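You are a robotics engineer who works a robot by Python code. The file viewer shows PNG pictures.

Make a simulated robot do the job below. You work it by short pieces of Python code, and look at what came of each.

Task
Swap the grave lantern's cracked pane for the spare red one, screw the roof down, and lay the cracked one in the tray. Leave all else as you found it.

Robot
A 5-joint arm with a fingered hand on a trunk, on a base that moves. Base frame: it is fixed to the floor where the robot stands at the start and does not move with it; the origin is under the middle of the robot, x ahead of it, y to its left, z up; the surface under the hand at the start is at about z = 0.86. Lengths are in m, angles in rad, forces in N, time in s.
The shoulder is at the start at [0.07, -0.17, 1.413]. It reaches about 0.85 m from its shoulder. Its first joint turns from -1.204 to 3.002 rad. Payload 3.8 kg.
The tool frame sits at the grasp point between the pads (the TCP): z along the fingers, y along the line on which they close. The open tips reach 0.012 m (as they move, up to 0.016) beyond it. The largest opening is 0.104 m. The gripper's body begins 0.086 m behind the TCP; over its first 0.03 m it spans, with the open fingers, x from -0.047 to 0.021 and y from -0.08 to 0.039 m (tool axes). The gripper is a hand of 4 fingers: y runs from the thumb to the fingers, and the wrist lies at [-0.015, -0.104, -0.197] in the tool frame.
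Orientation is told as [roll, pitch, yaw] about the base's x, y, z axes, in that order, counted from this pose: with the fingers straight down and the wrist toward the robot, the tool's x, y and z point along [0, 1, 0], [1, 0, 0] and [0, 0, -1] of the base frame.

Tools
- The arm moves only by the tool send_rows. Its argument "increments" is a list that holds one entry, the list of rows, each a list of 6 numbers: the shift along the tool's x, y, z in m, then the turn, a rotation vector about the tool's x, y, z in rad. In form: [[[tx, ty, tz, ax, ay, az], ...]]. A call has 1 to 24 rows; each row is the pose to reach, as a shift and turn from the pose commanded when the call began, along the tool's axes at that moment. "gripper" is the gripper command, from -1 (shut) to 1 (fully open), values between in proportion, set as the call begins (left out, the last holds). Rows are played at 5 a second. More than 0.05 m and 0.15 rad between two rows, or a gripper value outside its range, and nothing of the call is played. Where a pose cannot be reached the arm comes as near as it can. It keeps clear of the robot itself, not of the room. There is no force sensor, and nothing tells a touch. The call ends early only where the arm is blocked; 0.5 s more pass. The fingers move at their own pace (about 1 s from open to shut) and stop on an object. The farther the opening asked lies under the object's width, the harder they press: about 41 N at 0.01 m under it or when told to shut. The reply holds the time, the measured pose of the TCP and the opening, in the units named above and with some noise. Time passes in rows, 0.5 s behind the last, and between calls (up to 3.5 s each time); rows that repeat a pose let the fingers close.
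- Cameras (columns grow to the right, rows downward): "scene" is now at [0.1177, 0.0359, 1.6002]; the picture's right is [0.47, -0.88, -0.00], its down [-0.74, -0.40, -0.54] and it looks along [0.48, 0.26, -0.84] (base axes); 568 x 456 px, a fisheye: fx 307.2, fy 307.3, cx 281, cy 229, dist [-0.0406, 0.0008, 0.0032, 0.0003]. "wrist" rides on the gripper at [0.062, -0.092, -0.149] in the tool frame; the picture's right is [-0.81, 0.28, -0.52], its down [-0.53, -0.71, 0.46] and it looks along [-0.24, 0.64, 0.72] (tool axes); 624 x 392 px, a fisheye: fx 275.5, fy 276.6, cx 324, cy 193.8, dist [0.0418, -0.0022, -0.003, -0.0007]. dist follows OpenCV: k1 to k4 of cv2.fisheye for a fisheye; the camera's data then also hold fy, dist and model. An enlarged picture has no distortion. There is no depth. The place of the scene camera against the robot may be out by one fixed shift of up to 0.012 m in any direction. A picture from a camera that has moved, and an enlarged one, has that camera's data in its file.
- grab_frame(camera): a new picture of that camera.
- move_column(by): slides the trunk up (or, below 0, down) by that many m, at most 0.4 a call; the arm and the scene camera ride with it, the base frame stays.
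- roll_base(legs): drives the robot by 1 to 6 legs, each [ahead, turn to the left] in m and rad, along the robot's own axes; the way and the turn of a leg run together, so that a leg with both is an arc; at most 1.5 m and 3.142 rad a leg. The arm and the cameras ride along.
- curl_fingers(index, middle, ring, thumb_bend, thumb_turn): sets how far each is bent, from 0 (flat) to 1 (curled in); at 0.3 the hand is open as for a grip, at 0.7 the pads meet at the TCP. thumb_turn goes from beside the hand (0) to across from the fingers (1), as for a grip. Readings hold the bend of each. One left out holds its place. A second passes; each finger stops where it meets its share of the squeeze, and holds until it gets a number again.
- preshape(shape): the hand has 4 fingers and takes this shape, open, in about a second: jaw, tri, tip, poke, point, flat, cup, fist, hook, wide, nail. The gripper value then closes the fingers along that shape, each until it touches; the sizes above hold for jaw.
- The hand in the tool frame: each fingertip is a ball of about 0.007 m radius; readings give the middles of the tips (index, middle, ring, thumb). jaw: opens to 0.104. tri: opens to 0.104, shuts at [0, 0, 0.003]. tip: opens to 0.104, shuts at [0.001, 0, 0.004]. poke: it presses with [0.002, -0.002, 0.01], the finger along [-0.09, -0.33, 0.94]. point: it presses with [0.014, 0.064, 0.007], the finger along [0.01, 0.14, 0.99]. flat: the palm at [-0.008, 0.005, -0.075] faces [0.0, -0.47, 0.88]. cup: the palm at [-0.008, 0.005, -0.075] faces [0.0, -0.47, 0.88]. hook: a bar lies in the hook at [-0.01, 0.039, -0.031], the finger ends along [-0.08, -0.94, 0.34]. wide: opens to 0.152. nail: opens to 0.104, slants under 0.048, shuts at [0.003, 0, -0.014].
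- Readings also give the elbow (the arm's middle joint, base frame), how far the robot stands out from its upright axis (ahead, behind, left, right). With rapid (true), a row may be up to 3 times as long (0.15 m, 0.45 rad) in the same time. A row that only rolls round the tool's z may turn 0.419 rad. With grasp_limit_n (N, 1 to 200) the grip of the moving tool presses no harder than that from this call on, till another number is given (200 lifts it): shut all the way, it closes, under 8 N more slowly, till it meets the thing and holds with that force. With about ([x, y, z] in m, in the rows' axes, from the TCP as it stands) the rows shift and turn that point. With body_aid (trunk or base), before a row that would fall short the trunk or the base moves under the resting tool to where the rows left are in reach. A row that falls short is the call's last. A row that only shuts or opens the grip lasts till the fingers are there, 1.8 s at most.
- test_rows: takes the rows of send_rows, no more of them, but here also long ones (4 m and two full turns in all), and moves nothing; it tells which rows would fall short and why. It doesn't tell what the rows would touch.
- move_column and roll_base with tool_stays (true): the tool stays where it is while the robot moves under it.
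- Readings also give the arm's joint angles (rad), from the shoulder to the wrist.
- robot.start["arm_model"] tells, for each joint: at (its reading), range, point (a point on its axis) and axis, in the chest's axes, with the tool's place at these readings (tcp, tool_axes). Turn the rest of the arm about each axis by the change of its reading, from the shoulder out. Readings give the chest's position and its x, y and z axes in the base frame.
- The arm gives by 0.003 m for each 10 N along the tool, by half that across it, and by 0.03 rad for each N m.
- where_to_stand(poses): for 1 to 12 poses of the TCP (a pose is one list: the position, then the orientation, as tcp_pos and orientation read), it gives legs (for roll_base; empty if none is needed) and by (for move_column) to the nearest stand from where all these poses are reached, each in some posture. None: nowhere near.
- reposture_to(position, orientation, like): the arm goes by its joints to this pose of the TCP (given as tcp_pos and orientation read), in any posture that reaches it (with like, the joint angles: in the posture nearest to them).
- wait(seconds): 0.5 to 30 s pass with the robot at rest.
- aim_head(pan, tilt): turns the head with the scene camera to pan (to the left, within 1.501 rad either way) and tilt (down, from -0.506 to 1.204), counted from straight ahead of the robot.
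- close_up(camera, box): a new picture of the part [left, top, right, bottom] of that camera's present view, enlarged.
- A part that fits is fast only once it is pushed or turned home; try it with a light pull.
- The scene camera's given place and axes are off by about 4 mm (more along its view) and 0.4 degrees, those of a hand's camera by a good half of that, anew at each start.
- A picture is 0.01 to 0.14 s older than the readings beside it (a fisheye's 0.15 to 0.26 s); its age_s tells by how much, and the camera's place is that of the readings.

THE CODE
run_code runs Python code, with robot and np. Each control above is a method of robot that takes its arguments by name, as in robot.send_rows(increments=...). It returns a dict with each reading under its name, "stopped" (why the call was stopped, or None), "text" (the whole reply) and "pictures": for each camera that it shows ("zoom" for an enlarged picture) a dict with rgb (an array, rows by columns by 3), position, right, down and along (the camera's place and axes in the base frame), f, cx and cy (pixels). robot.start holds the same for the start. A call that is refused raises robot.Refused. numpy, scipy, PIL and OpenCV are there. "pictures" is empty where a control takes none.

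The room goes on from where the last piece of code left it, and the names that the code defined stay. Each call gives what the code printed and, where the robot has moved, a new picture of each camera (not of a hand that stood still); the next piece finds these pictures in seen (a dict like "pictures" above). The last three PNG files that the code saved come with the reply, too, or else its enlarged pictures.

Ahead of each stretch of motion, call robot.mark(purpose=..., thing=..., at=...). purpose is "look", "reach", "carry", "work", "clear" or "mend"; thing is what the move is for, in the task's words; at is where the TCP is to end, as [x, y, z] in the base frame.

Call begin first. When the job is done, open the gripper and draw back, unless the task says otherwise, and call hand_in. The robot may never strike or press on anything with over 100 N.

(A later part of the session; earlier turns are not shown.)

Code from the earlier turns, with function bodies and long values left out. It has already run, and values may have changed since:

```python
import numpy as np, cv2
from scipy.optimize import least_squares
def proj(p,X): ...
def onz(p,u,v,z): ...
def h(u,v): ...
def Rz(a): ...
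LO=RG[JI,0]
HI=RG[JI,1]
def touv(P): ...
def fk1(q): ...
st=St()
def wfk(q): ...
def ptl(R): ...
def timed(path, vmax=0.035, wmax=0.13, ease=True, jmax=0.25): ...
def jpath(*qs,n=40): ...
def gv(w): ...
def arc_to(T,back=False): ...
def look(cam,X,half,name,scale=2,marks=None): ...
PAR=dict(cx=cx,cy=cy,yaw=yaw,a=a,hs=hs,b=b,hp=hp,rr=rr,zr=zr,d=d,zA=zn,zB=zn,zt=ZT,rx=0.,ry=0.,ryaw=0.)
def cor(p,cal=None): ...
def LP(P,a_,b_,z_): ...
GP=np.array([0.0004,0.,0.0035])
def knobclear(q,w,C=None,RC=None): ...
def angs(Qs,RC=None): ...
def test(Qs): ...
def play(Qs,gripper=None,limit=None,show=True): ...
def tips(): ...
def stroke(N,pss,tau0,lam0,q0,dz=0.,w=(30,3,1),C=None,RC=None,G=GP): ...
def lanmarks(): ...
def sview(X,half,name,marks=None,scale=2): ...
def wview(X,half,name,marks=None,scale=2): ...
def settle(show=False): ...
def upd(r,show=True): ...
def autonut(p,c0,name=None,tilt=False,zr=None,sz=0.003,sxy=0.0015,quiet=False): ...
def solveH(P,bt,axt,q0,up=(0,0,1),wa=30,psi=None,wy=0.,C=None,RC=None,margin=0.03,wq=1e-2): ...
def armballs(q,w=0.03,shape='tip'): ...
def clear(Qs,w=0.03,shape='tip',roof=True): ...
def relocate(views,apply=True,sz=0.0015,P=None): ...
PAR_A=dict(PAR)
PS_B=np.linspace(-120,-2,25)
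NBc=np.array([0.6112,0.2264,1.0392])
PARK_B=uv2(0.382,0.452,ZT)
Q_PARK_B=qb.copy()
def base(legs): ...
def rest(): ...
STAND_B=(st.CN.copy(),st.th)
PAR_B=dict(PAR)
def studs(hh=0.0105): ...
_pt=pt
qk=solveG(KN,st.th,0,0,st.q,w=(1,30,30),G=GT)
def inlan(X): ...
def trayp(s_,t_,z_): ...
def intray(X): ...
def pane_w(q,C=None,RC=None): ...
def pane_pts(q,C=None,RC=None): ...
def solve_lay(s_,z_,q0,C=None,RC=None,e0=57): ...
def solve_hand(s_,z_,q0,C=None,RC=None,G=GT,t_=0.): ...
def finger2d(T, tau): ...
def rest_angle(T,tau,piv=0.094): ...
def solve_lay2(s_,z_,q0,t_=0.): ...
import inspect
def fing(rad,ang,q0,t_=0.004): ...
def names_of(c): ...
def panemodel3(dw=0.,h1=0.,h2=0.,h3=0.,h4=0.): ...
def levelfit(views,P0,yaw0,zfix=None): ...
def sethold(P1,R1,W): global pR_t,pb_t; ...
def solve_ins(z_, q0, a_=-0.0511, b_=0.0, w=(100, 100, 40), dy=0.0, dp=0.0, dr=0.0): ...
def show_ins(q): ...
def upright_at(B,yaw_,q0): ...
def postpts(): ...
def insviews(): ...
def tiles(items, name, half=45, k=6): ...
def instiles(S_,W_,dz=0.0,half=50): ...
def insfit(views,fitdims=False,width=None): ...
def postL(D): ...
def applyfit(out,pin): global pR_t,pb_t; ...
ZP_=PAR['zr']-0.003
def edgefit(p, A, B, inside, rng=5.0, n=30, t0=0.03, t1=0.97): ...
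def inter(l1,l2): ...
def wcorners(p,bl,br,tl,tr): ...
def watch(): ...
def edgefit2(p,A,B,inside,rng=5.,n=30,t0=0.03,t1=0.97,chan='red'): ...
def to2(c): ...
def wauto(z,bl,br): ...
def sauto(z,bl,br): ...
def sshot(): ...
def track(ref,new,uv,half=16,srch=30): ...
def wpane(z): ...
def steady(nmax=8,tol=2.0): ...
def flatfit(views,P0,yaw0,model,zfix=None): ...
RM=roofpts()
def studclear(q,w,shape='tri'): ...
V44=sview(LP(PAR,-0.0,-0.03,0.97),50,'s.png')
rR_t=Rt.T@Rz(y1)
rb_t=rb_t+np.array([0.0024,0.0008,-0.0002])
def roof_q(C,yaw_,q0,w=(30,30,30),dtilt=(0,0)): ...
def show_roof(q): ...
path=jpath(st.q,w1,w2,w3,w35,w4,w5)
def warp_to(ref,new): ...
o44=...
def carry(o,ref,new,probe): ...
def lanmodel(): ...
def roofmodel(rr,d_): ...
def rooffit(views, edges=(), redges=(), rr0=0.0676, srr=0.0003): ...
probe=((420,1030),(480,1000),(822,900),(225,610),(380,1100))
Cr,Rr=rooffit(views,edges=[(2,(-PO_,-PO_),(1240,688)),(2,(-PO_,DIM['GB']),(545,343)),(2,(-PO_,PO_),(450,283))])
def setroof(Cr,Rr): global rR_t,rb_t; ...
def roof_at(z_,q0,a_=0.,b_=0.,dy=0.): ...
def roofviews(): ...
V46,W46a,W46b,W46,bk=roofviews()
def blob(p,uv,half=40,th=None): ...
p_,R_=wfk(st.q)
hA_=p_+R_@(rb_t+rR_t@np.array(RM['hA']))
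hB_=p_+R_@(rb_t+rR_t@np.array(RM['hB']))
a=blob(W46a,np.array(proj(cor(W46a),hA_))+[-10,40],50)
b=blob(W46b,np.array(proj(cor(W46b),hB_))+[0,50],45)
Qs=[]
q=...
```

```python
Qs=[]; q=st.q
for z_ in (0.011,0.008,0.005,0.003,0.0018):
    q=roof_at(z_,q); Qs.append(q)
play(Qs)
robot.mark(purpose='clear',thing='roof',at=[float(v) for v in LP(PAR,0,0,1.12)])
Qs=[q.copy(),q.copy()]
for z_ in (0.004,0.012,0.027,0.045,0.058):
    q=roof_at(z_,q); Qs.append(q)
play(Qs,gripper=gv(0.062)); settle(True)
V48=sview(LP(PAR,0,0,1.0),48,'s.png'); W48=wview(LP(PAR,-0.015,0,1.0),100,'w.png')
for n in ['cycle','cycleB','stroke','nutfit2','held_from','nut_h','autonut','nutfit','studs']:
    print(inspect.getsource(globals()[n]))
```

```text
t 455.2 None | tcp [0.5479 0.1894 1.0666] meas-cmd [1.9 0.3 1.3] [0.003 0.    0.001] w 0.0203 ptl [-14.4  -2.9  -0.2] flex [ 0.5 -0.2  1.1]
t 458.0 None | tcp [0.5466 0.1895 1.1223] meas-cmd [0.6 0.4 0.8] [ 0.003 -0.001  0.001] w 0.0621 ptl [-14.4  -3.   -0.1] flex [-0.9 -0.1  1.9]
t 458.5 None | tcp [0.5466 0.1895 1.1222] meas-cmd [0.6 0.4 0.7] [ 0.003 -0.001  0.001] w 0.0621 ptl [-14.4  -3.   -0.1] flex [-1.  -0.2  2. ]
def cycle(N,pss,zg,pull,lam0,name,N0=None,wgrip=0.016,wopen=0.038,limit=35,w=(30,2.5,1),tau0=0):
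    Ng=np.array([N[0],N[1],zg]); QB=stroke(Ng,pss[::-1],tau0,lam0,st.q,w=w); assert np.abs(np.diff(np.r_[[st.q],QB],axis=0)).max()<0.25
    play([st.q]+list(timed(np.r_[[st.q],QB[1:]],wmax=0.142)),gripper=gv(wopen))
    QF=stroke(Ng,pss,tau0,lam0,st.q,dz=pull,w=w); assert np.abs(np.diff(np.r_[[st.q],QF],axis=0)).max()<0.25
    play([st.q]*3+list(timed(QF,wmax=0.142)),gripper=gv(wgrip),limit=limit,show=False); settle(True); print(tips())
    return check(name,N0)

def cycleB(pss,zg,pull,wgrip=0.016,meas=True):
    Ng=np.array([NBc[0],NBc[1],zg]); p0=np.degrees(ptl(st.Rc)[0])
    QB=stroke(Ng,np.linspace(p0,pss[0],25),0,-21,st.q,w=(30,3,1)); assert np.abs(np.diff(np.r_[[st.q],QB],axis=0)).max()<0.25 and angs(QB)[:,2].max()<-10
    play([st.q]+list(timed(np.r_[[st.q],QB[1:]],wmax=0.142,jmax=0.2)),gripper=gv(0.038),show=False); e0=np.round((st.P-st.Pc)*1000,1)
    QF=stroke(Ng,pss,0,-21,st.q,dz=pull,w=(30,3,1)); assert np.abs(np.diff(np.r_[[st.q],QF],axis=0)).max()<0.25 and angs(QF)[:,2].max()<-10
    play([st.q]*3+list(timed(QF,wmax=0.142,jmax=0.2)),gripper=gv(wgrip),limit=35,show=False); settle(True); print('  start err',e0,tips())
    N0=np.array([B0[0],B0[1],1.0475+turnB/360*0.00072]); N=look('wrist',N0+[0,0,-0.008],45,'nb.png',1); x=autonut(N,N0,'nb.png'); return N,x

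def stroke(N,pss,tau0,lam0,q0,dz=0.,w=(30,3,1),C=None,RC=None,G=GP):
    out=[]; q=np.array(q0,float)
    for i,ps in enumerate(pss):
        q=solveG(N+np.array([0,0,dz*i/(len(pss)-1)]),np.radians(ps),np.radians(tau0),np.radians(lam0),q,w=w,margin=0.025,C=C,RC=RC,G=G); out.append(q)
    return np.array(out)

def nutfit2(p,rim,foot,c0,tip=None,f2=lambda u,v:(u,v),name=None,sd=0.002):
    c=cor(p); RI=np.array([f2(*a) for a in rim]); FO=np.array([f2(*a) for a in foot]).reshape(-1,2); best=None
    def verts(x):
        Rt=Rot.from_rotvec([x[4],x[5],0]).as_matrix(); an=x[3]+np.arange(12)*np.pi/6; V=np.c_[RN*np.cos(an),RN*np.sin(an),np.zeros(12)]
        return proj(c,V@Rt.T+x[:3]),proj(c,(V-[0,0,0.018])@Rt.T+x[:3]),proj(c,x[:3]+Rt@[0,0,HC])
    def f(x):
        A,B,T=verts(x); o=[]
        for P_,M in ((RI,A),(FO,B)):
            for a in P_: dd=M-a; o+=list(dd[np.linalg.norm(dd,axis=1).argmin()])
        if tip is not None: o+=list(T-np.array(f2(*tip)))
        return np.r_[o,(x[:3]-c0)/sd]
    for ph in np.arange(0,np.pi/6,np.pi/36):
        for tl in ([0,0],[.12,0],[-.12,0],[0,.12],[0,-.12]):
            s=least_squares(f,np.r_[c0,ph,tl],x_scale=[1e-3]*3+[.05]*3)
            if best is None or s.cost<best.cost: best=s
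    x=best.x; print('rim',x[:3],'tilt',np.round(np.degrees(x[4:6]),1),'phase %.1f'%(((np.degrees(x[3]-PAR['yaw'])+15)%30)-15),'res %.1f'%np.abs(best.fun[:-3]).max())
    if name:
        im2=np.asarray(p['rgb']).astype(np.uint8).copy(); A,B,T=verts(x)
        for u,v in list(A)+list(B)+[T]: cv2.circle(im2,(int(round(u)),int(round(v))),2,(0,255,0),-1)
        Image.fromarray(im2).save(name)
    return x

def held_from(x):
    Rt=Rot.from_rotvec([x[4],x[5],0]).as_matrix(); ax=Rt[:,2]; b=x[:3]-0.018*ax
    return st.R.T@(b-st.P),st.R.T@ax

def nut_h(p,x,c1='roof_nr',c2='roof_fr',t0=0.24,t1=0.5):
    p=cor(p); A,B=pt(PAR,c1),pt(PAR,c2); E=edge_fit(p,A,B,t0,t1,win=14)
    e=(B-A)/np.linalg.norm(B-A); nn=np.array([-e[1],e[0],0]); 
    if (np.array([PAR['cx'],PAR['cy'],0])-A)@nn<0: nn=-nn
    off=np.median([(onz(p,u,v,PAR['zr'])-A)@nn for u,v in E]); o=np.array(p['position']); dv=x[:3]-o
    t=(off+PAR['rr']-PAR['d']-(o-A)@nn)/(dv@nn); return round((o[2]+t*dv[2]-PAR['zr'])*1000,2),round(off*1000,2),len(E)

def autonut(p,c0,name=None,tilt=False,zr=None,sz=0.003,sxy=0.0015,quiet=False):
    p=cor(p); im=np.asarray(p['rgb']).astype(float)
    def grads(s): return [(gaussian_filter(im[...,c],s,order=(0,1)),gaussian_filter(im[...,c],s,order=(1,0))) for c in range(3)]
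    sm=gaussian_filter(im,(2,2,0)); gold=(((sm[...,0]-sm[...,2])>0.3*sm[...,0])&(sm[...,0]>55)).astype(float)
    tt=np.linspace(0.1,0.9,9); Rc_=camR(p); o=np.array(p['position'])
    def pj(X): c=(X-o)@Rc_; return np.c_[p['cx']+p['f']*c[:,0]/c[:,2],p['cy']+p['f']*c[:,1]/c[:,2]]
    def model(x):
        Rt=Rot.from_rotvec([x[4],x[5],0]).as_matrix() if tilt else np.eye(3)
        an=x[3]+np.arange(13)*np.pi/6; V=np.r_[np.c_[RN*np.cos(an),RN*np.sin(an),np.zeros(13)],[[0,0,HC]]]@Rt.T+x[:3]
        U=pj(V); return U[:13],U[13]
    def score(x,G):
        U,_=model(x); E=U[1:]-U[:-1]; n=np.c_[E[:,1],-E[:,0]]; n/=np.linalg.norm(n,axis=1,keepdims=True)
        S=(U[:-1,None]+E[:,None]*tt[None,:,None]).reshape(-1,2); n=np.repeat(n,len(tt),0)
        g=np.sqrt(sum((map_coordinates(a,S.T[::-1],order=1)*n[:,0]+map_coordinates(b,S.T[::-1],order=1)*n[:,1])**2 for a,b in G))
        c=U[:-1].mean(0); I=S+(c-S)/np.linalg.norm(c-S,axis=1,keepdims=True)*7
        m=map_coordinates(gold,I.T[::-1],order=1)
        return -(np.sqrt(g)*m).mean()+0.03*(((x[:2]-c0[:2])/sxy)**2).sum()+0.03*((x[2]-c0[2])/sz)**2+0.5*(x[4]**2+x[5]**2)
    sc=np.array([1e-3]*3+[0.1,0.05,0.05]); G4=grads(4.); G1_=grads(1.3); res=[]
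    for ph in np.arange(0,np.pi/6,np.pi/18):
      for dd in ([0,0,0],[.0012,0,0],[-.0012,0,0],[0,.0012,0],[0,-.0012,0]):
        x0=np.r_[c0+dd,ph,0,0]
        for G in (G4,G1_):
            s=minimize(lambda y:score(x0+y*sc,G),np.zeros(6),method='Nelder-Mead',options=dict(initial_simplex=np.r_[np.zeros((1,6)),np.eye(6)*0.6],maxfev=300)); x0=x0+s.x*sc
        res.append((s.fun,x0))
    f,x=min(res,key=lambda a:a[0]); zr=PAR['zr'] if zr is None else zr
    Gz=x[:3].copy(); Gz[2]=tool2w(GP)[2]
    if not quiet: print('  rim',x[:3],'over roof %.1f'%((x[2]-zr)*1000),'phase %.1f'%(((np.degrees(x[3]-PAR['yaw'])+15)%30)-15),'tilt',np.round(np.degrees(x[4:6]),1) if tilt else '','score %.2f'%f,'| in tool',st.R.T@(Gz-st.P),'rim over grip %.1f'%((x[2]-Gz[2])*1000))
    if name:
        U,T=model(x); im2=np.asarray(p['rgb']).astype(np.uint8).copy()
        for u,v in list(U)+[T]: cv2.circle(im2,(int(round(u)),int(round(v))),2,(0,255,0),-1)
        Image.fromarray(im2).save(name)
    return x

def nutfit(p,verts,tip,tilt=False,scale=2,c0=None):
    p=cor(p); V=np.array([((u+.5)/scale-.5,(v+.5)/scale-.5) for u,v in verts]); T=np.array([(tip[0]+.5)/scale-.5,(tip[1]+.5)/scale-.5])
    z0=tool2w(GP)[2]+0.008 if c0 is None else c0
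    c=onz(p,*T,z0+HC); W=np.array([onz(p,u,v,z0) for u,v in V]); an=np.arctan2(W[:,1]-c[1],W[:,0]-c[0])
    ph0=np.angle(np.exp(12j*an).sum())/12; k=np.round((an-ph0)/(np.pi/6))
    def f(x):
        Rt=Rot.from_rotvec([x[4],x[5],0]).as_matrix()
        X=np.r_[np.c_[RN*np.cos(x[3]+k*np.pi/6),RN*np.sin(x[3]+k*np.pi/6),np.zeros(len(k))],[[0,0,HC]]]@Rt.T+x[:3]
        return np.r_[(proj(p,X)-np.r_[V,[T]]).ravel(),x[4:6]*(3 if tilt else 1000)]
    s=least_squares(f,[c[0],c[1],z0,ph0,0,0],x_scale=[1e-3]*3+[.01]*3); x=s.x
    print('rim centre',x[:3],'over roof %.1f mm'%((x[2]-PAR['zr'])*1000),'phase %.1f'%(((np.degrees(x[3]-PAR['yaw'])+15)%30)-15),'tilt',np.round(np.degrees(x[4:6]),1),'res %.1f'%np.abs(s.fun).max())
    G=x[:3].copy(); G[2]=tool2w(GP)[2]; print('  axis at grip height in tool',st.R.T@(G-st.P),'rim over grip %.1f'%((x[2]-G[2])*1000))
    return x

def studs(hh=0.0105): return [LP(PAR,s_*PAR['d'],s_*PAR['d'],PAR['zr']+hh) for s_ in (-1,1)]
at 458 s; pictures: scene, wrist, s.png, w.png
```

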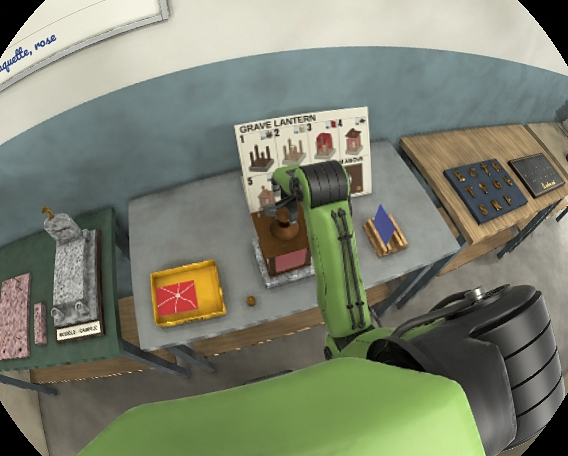

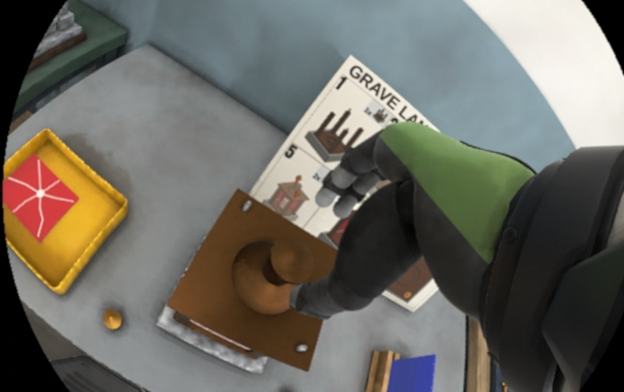

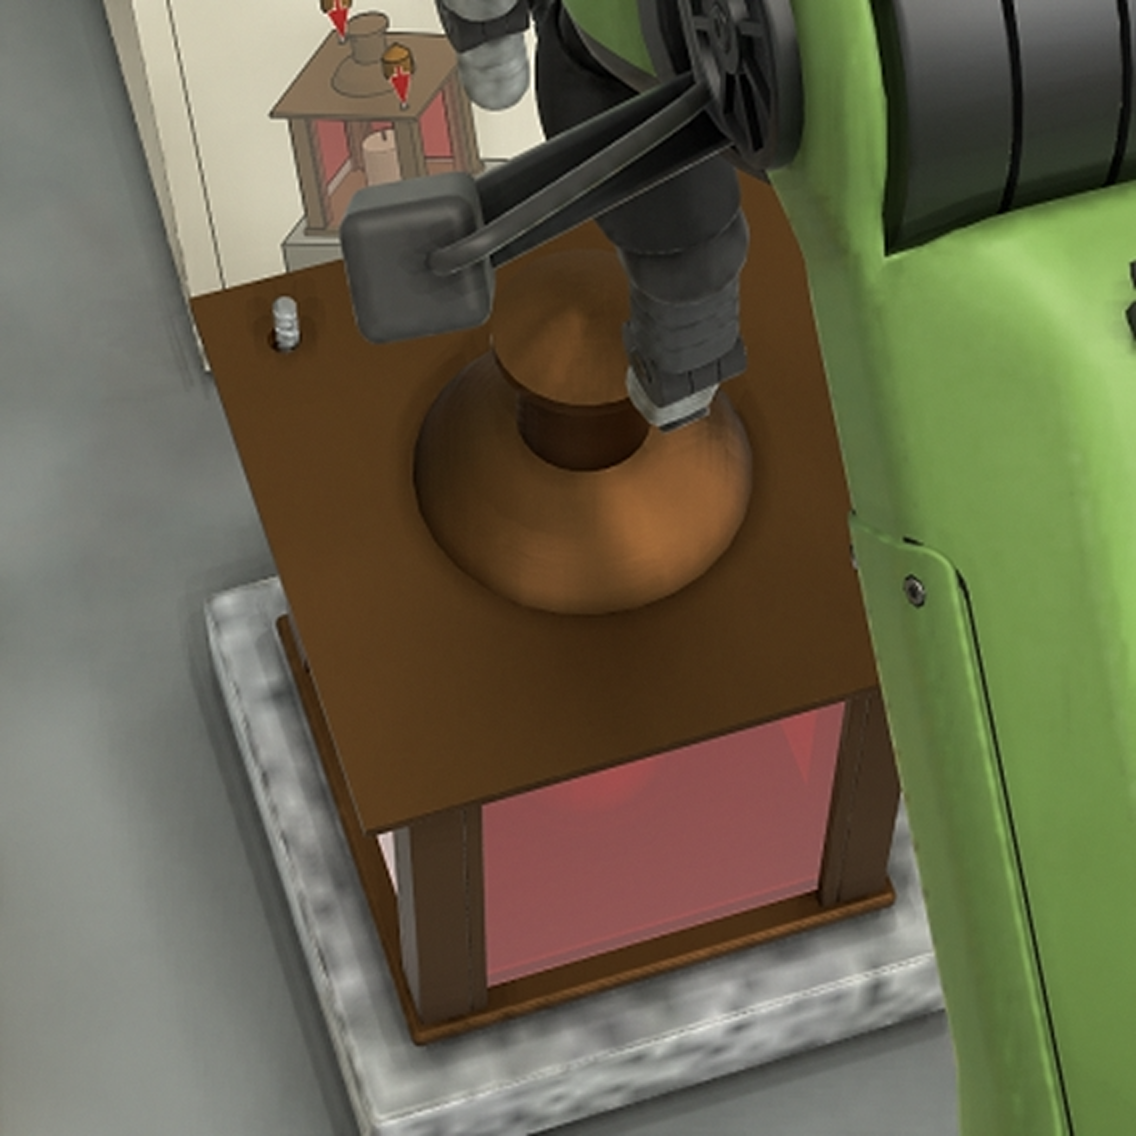

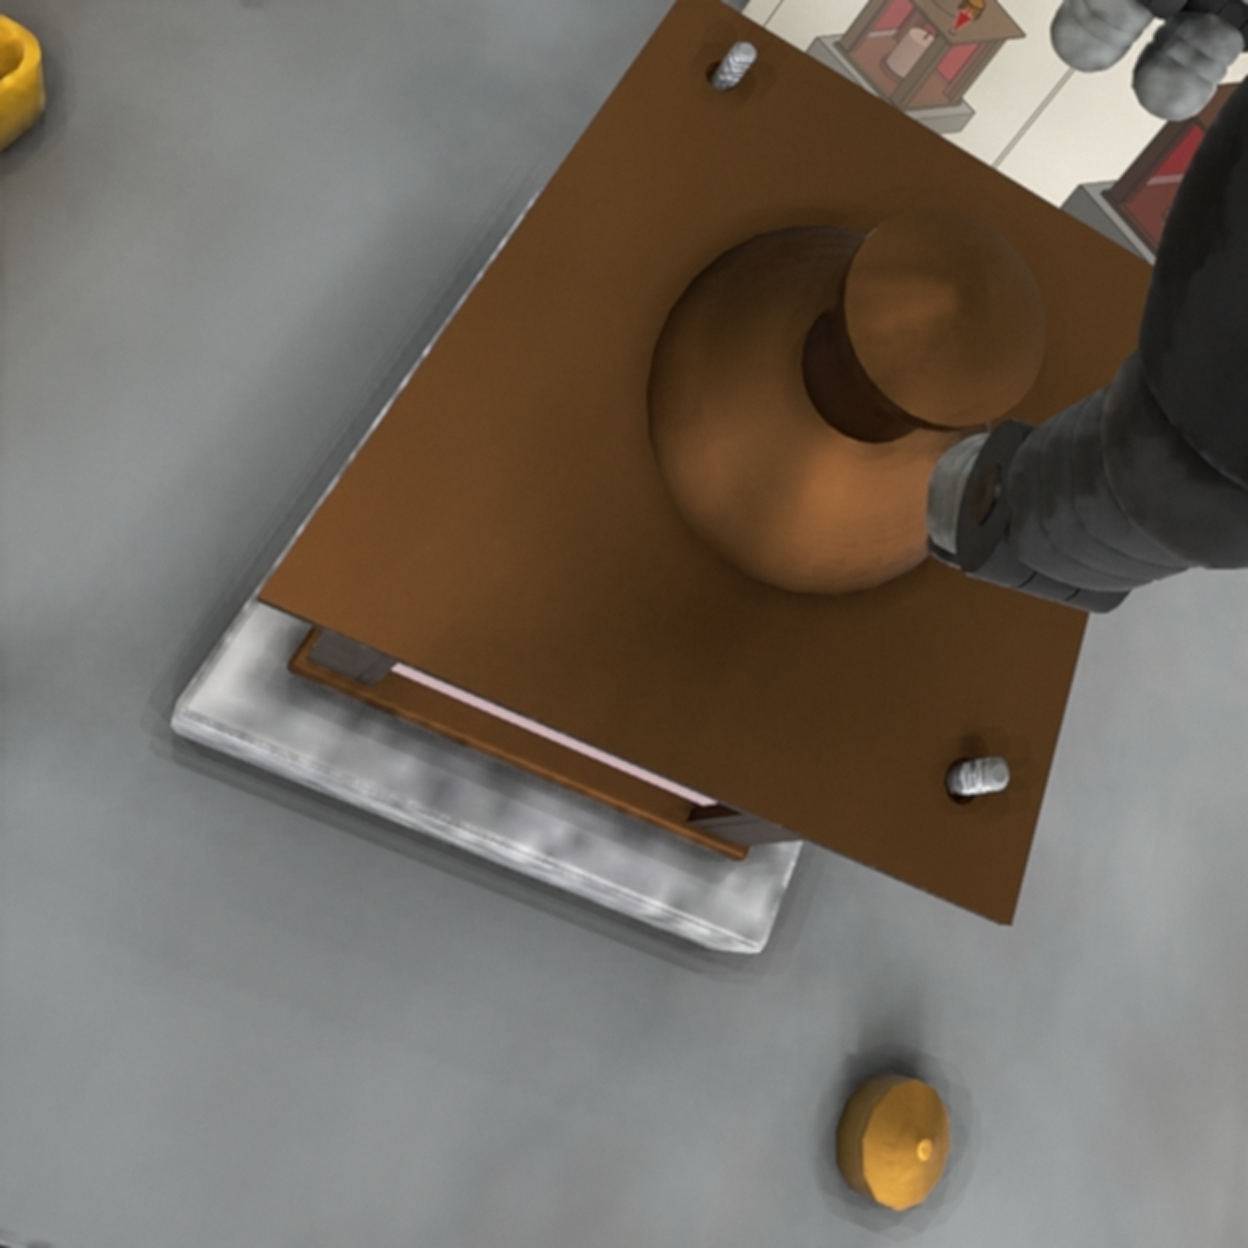

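```python
l48=carry(o44,V44,V48,probe)
views=[(V48,0,l48,dict(fl=(191,298),nl=(363,829,.6))),(W48,1,dict(sA=(999,773),sB=(742,52),Lfoot=(374,685,.8),Lofoot=(306,657,.8),Rfoot=(688,820,.8)),dict(nl=(258,599),nr=(1011,926)))]
Cr,Rr=rooffit(views,redges=[(1,'nl','fl',(680,0)),(1,'fl','fr',(724,0)),(1,'fl','fr',(1148,263)),(1,'nr','fr',(1089,612)),(0,'nl','nr',(877,682)),(0,'fl','fr',(340,263))])
for n in ('STAND_B','STAND_A','PS_A','PS_B','NAc','NBc','B0','Q_PARK_B','Q_PARK_A','PARK_A','PARK_B','RN','HC','turnB'): print(n,globals().get(n))
print({k:round(float(PAR_B[k]),4) for k in ('cx','cy','yaw','zr')},{k:round(float(PAR_A[k]),4) for k in ('cx','cy','yaw','zr')})
print(st.r['robot x, y, heading'],st.r['stands out'],st.r['head pan, tilt'],st.r['trunk travel left (down, up)'])
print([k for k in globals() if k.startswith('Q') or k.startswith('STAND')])
```

```text
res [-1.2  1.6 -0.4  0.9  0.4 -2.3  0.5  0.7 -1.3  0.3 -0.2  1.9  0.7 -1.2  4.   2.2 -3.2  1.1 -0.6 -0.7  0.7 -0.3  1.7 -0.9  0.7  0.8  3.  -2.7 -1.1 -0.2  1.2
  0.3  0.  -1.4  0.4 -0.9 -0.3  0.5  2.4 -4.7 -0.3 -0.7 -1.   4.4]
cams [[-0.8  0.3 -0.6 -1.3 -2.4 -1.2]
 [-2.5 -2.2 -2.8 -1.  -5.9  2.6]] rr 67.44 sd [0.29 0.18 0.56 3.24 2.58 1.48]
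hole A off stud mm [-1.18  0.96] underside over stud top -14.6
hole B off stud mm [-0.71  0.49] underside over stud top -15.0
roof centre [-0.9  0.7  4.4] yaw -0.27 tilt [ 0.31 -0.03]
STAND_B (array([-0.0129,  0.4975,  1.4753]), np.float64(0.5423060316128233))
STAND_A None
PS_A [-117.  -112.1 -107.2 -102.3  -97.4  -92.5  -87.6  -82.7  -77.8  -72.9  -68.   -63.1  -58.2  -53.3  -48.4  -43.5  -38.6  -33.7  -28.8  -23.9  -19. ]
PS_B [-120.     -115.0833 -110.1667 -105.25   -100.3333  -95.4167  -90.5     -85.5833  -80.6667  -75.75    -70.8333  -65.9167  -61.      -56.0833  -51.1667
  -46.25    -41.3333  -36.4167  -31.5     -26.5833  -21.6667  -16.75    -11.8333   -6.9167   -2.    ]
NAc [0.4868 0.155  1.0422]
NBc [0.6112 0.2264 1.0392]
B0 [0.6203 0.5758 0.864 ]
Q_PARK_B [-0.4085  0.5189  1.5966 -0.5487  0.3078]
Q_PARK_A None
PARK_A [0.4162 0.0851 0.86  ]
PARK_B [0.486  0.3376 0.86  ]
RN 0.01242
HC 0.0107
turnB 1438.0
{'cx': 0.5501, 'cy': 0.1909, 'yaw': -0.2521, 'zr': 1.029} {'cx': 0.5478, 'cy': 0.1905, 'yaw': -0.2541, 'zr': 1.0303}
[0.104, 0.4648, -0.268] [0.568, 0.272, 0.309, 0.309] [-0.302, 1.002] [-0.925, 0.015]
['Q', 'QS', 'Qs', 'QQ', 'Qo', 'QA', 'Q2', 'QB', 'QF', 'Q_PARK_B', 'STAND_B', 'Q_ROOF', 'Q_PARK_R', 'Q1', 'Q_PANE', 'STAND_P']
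at 458 s; pictures: none, as the robot has not moved
```

```python
leg=arc_to(STAND_B[0],back=True); print(leg, STAND_B[1]-st.th-leg[1])
C_,RC_=st.C.copy(),st.RC.copy()
for f_ in np.linspace(0,1,5):
    st.C=C_+(STAND_B[0]-C_)*f_*[1,1,0]; print(np.round(touv(wfk(st.q)[0]),3),round(knobclear(st.q,0.062),3),clear([st.q],0.062,'tri'))
st.C,st.RC=C_,RC_
CB,RB=STAND_B[0],Rz(STAND_B[1]); QS_=stroke(np.array([NBc[0],NBc[1],1.0435]),PS_B,0,-21,np.array([0.3,1.0,1.5,-1.5,1.0]),w=(30,3,1),C=CB,RC=RB)
for q in QS_[::3]: print(np.round(q,2),np.degrees(ptl(RB@fk1(q)[1])).round(1))
print(np.degrees(ptl(RB@fk1(Q_PARK_B)[1])),CB+RB@(fk1(Q_PARK_B)[0]+fk1(Q_PARK_B)[1]@GP))
```

```text
[-0.12154673168115414, 0.048935847277126854] 0.7630163320643496
[0.478 0.324 1.122] 0.034 {'lantern': 0.078, 'rack': 0.286, 'card': 0.254, 'table': 0.249}
[0.448 0.324 1.122] 0.023 {'lantern': 0.078, 'rack': 0.285, 'card': 0.28, 'table': 0.249}
[0.418 0.323 1.122] 0.031 {'lantern': 0.082, 'rack': 0.285, 'card': 0.307, 'table': 0.249}
[0.387 0.323 1.122] 0.047 {'lantern': 0.082, 'rack': 0.284, 'card': 0.333, 'table': 0.249}
[0.357 0.322 1.122] 0.067 {'lantern': 0.084, 'rack': 0.284, 'card': 0.359, 'table': 0.249}
[ 0.27  0.67  1.35 -1.98  2.44] [-120.     0.5   18. ]
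[ 0.33  0.68  1.26 -1.98  2.03] [-105.2   -3.     3.1]
[ 0.47  0.68  1.05 -1.96  1.57] [-90.5   1.2 -15.6]
[ 0.36  0.7   1.22 -1.9   1.41] [-75.7   1.  -15.9]
[ 0.27  0.72  1.34 -1.82  1.23] [-61.    0.5 -17.6]
[ 0.18  0.74  1.45 -1.72  1.05] [-46.2   0.1 -20.4]
[ 0.09  0.76  1.54 -1.62  0.88] [-31.5  -0.3 -24.1]
[-0.    0.79  1.63 -1.5   0.72] [-16.8  -0.6 -28.3]
[-0.12  0.84  1.7  -1.34  0.6 ] [ -2.   -0.9 -32.7]
[ 29.2296  -2.1734 -16.566 ] [0.485  0.3367 0.8697]
at 458 s; pictures: none, as the robot has not moved
```

```python
robot.mark(purpose='reach',thing='roof nut',at=[float(v) for v in PARK_B+[0,0,0.0135]])
r=base([leg,(0,STAND_B[1]-st.th-leg[1]-0.006)])
upd(robot.preshape(shape='tip'),False); rest(); print(st.r['fingertips'],st.r['gripper_width'],STAND_B)
V49=sview(LP(PAR,0,0,0.99),48,'s.png',lanmarks()+studs()); V50=sview(PARK_B+[0,0,0.015],30,'s2.png',[PARK_B+[0,0,0.0287]]); W49=wview(PARK_B+[0,0,0.015],50,'w.png',[PARK_B+[0,0,0.0287]])
```

```text
t 463.5 None | tcp [0.4938 0.6246 1.1224] meas-cmd [ 0.4 -0.1  0.4] [0.    0.    0.001] w 0.0934 ptl [31.9 -3.  -0.1] flex [0. 0. 0.]
base uv [-0.1412  0.4763  1.4721] heading 30.737750479041196
[[0.0002, 0.0579, 0.0015], [-0.0094, -0.0047, -0.0474], [-0.0261, -0.0071, -0.0559], [0.0007, -0.06, 0.0023]] 0.0934 (array([-0.0129,  0.4975,  1.4753]), np.float64(0.5423060316128233))
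at 470 s; pictures: scene, wrist, s.png, s2.png, w.png
```

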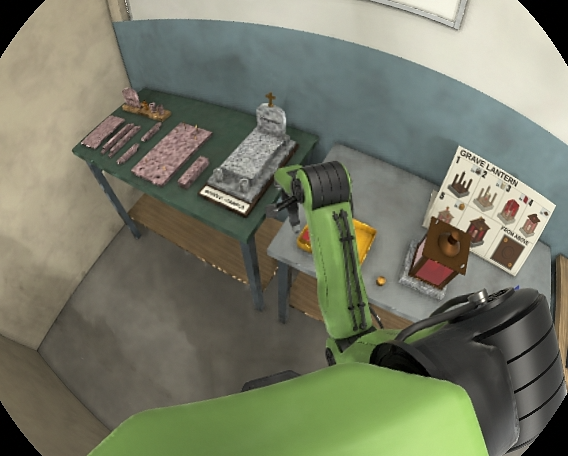

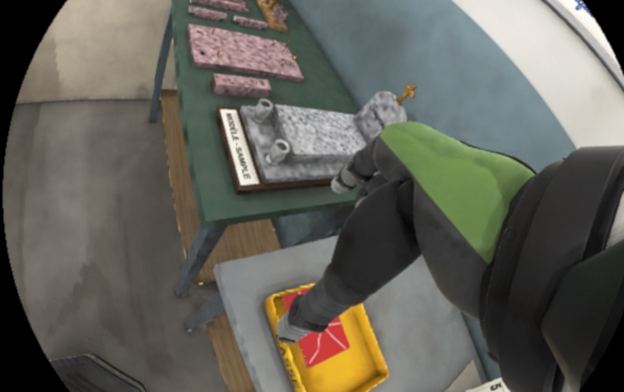

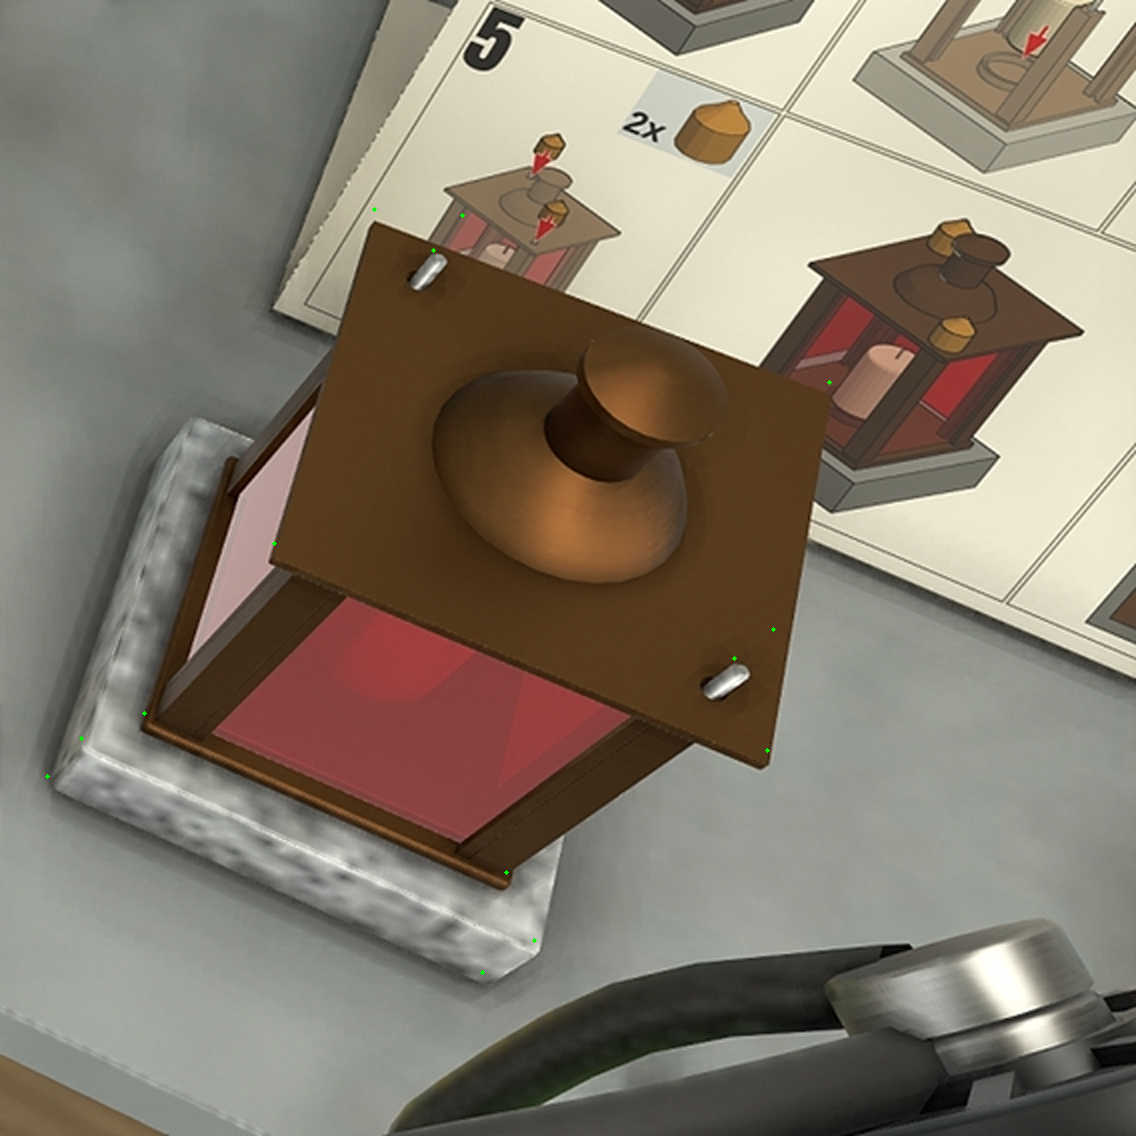

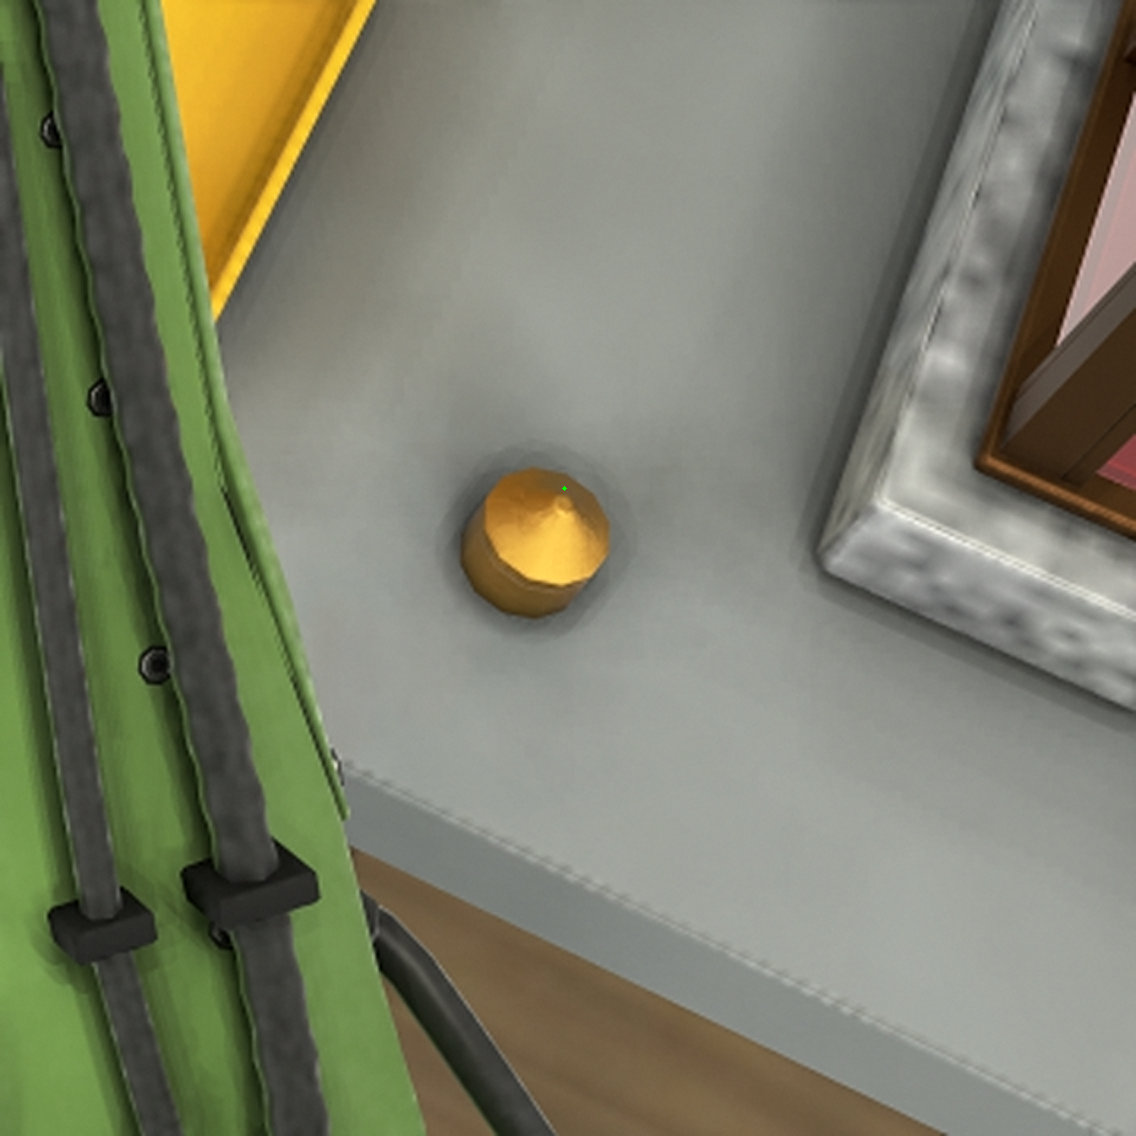

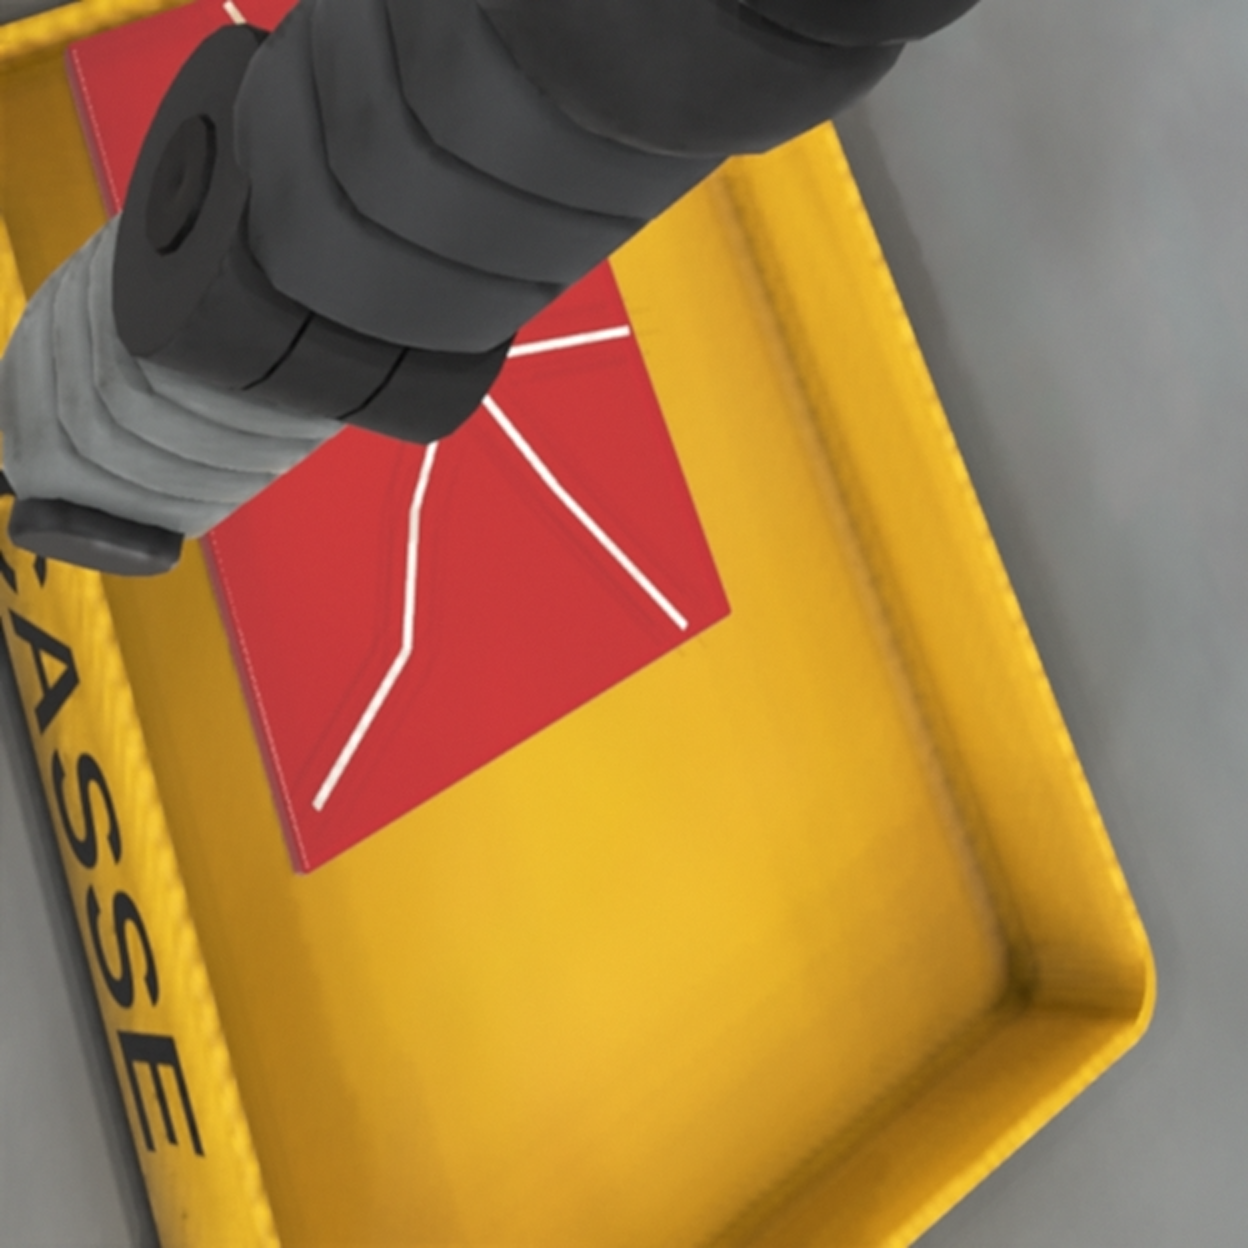

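```python
off_=Rz(PAR['yaw'])@[-0.0008,0.0006,0]; PAR['rx'],PAR['ry'],PAR['ryaw']=off_[0],off_[1],np.radians(-0.27); PAR['d']=0.05075
SHT=0.012
def pt(P,name):
    if name in('sA','sB'): s_=-1 if name=='sA' else 1; return LP(P,s_*P['d'],s_*P['d'],P['zr']+SHT)
    return _pt(P,name)
PAR_P2=dict(PAR)
relocate([(V49,2,dict(roof_fl=(372,222),roof_nl=(271,559),roof_nr=(767,765),roof_fr=(829,397),sB=(438,261),sA=(740,672),plate_nl=(143,727),plate_nr=(508,884),stone_nl=(82,750,2),stone_nr=(539,951,2)))])
print({k:round(float(PAR[k]),4) for k in ('cx','cy','yaw','zr')},pt(PAR,'sB'),NBc)
NT=onz(cor(V50),*h(562,503),PAR['zr']-0.170+0.0287); print('nut tip',NT,touv(NT))
SB=pt(PAR,'sB'); pss=np.linspace(-2,-120,25); QS_=stroke(np.array([SB[0],SB[1],1.0435]),pss,0,-21,np.array([-0.12,0.84,1.7,-1.34,0.6]),w=(30,3,1))
for q in QS_[::2]: print(np.round(q,2),angs([q])[0].round(1))
```

```text
shift mm [-4.5 -0.3 -0.4] yaw 0.0024 res [ 0.4  0.2  0.4 -0.1 -0.3  0.6 -0.  -0.4 -0.8 -0.5 -0.1 -0.9  0.7 -0.3  0.1  0.9 -0.1  0.4 -0.8  0.6]
{'cx': 0.5464, 'cy': 0.1918, 'yaw': -0.2502, 'zr': 1.0307} [0.6082 0.2284 1.0427] [0.6112 0.2264 1.0392]
nut tip [0.4824 0.3381 0.8894] [0.3784 0.4516 0.8894]
[-0.11  0.83  1.72 -1.36  0.59] [ -2.   -0.9 -32.5]
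[-0.04  0.8   1.67 -1.46  0.67] [-11.8  -0.7 -29.5]
[ 0.03  0.78  1.62 -1.56  0.77] [-21.7  -0.5 -26.5]
[ 0.09  0.76  1.56 -1.63  0.88] [-31.5  -0.3 -23.7]
[ 0.15  0.74  1.51 -1.71  1.  ] [-41.3  -0.  -21.2]
[ 0.21  0.73  1.44 -1.77  1.12] [-51.2   0.3 -19. ]
[ 0.26  0.71  1.37 -1.83  1.24] [-61.    0.6 -17.2]
[ 0.32  0.7   1.29 -1.89  1.35] [-70.8   0.9 -16. ]
[ 0.39  0.69  1.2  -1.94  1.47] [-80.7   1.2 -15.4]
[ 0.46  0.68  1.08 -1.98  1.57] [-90.5   1.3 -15.4]
[ 0.63  0.67  0.79 -1.98  1.6 ] [-100.3    3.8  -20.8]
[ 0.71  0.67  0.66 -1.98  1.74] [-110.2    2.5  -19.5]
[ 0.78  0.66  0.54 -1.97  1.9 ] [-120.     0.7  -17.1]
at 470 s; pictures: none, as the robot has not moved
```

```python
qS=stroke(np.array([SB[0],SB[1],PAR['zr']+0.0135]),[-50.],0,-21,QS_[10],w=(30,3,1))[0]; AXT=(st.RC@fk1(qS)[1]).T@[0,0,1.]; print(angs([qS]),AXT)
ZTB=PAR['zr']-0.1715; NB0=np.array([NT[0],NT[1],ZTB])+[-0.001,-0.001,0]
qk=solveH(NB0+[0,0,0.0108],GP,AXT,Q_PARK_B); qk1=solveH(NB0+[0,0,0.045],GP,AXT,qk); qk2=solveH(NB0+[0.0,0.04,0.13],GP,AXT,qk1,wa=3)
for q in (qk2,qk1,qk): print(np.round(q,3),angs([q])[0].round(1),np.round(touv(wfk(q)[0]),3))
path=jpath(st.q,qk2,qk1,qk); Qs=timed(path,0.035,0.12); print(len(Qs),test(Qs))
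for q in Qs:
    X,r_=armballs(q,0.045,'tip'); L=np.array([intray(x) for x in X]); dd=np.c_[np.abs(L[:,0]+0.003)-0.102,np.abs(L[:,1])-0.082,L[:,2]-0.893]
    print(np.round(touv(wfk(q)[0]),3),clear([q],0.045),'tray %.3f'%(np.linalg.norm(np.maximum(dd,0),axis=1)-r_).min())
```

```text
Traceback (most recent call last):
  File "code154", line 1, in <module>
    qS=stroke(np.array([SB[0],SB[1],PAR['zr']+0.0135]),[-50.],0,-21,QS_[10],w=(30,3,1))[0]; AXT=(st.RC@fk1(qS)[1]).T@[0,0,1.]; print(angs([qS]),AXT)
       ~~~~~~^^^^^^^^^^^^^^^^^^^^^^^^^^^^^^^^^^^^^^^^^^^^^^^^^^^^^^^^^^^^^^^^^^^^^^^^^^
  File "code35", line 5, in stroke
    q=solveG(N+np.array([0,0,dz*i/(len(pss)-1)]),np.radians(ps),np.radians(tau0),np.radians(lam0),q,w=w,margin=0.025,C=C,RC=RC,G=G); out.append(q)
                             ~~~~^^~~~~~~~~~~~
ZeroDivisionError: float division by zero
at 470 s; pictures: none, as the robot has not moved
```

```python
qS=stroke(np.array([SB[0],SB[1],PAR['zr']+0.0135]),[-50.,-50.],0,-21,QS_[10],w=(30,3,1))[0]; AXT=(st.RC@fk1(qS)[1]).T@[0,0,1.]; print(angs([qS]),AXT)
ZTB=PAR['zr']-0.1715; NB0=np.array([NT[0],NT[1],ZTB])+[-0.001,-0.001,0]
qk=solveH(NB0+[0,0,0.0108],GP,AXT,Q_PARK_B); qk1=solveH(NB0+[0,0,0.045],GP,AXT,qk); qk2=solveH(NB0+[0.0,0.04,0.13],GP,AXT,qk1,wa=3)
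for q in (qk2,qk1,qk): print(np.round(q,3),angs([q])[0].round(1),np.round(touv(wfk(q)[0]),3))
path=jpath(st.q,qk2,qk1,qk); Qs=timed(path,0.035,0.12); print(len(Qs),test(Qs))
def trayclear(q,w):
    X,r_=armballs(q,w,'tip'); L=np.array([intray(x) for x in X]); dd=np.c_[np.abs(L[:,0]+0.003)-0.102,np.abs(L[:,1])-0.082,L[:,2]-0.893]; return round((np.linalg.norm(np.maximum(dd,0),axis=1)-r_).min(),3)
for q in Qs: print(np.round(touv(wfk(q)[0]),3),clear([q],0.045),'tray',trayclear(q,0.045))
```

```text
[[-49.9995   0.2236 -19.2488]] [-0.3297 -0.0039 -0.9441]
[-0.399  0.585  2.079 -1.114  0.364] [ 25.7   0.2 -19.2] [0.367 0.49  0.993]
[-0.44   0.564  1.768 -0.732  0.304] [ 29.9   0.2 -19.2] [0.377 0.451 0.908]
[-0.4    0.504  1.628 -0.613  0.219] [ 31.6   0.2 -19.2] [0.377 0.451 0.873]
14 every row is in reach
[0.318 0.715 1.113] {'lantern': 0.282, 'rack': 0.499, 'card': 9.0, 'table': 0.243} tray 0.213
[0.323 0.688 1.094] {'lantern': 0.27, 'rack': 0.478, 'card': 0.606, 'table': 0.223} tray 0.192
[0.328 0.66  1.077] {'lantern': 0.259, 'rack': 0.457, 'card': 0.594, 'table': 0.205} tray 0.173
[0.332 0.632 1.062] {'lantern': 0.234, 'rack': 0.436, 'card': 0.588, 'table': 0.189} tray 0.156
[0.338 0.602 1.048] {'lantern': 0.205, 'rack': 0.416, 'card': 0.583, 'table': 0.174} tray 0.142
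[0.343 0.572 1.035] {'lantern': 0.175, 'rack': 0.398, 'card': 0.58, 'table': 0.162} tray 0.129
[0.35  0.542 1.024] {'lantern': 0.146, 'rack': 0.38, 'card': 0.577, 'table': 0.151} tray 0.118
[0.358 0.511 1.014] {'lantern': 0.116, 'rack': 0.365, 'card': 9.0, 'table': 0.14} tray 0.107
[0.366 0.488 1.   ] {'lantern': 0.091, 'rack': 0.356, 'card': 9.0, 'table': 0.128} tray 0.096
[0.369 0.488 0.979] {'lantern': 0.081, 'rack': 0.357, 'card': 9.0, 'table': 0.107} tray 0.076
[0.373 0.474 0.949] {'lantern': 0.06, 'rack': 0.352, 'card': 0.411, 'table': 0.078} tray 0.051
[0.376 0.458 0.92 ] {'lantern': 0.045, 'rack': 0.344, 'card': 0.318, 'table': 0.049} tray 0.034
[0.378 0.448 0.89 ] {'lantern': 0.037, 'rack': 0.336, 'card': 0.297, 'table': 0.019} tray 0.025
[0.377 0.451 0.873] {'lantern': 0.039, 'rack': 0.336, 'card': 0.293, 'table': 0.003} tray 0.014
at 473 s; pictures: scene, wrist
```

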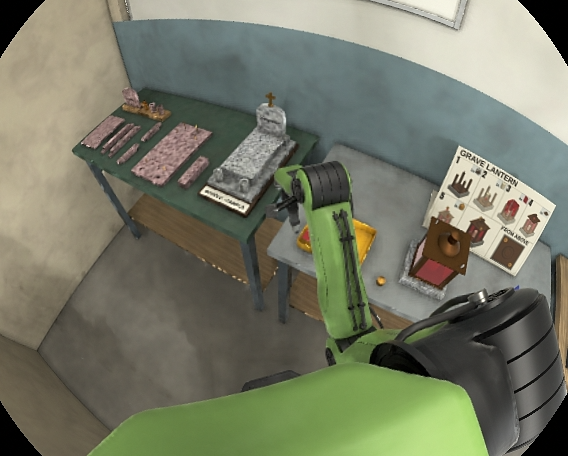

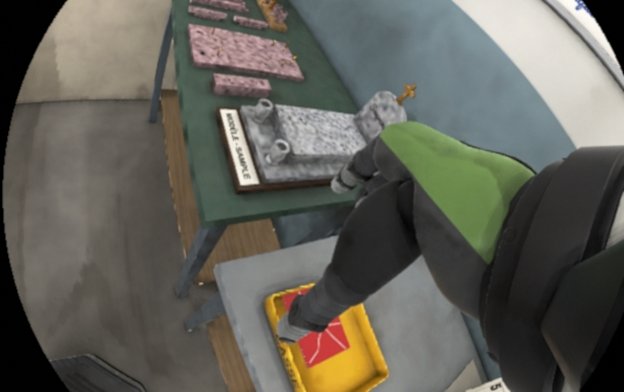

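```python
qk0=solveH(NB0+[0,0,0.017],GP,AXT,qk); path=jpath(st.q,qk2,qk1,qk0); Qs=timed(path,0.035,0.12)
play(Qs,gripper=gv(0.044)); settle(True); print(tips())
N50=look('wrist',NB0+[0,0,0.012],45,'nb.png',1); x=autonut(N50,NB0+[0,0,0.018],'nb.png',zr=ZTB)
```

```text
t 478.0 None | tcp [0.4796 0.338  0.88  ] meas-cmd [-1.5  0.2  0.3] [-0.002  0.001 -0.001] w 0.0422 ptl [ 31.2   0.3 -19.3] flex [-0.1  2.6  1.1]
t 478.5 None | tcp [0.4799 0.3379 0.8802] meas-cmd [-1.2  0.1  0.5] [-0.002  0.001 -0.001] w 0.0422 ptl [ 31.2   0.3 -19.3] flex [-0.2  2.4  1.1]
index [-0.0004  0.0291  0.0038] thumb [ 0.0002 -0.0298  0.0031] mid [-0.0001 -0.0003  0.0034]
  rim [0.4828 0.3374 0.8779] over roof 18.7 phase 0.8 tilt  score -3.59 | in tool [-0.0007  0.0022  0.0039] rim over grip 1.2
at 478 s; pictures: scene, wrist, nb.png
```

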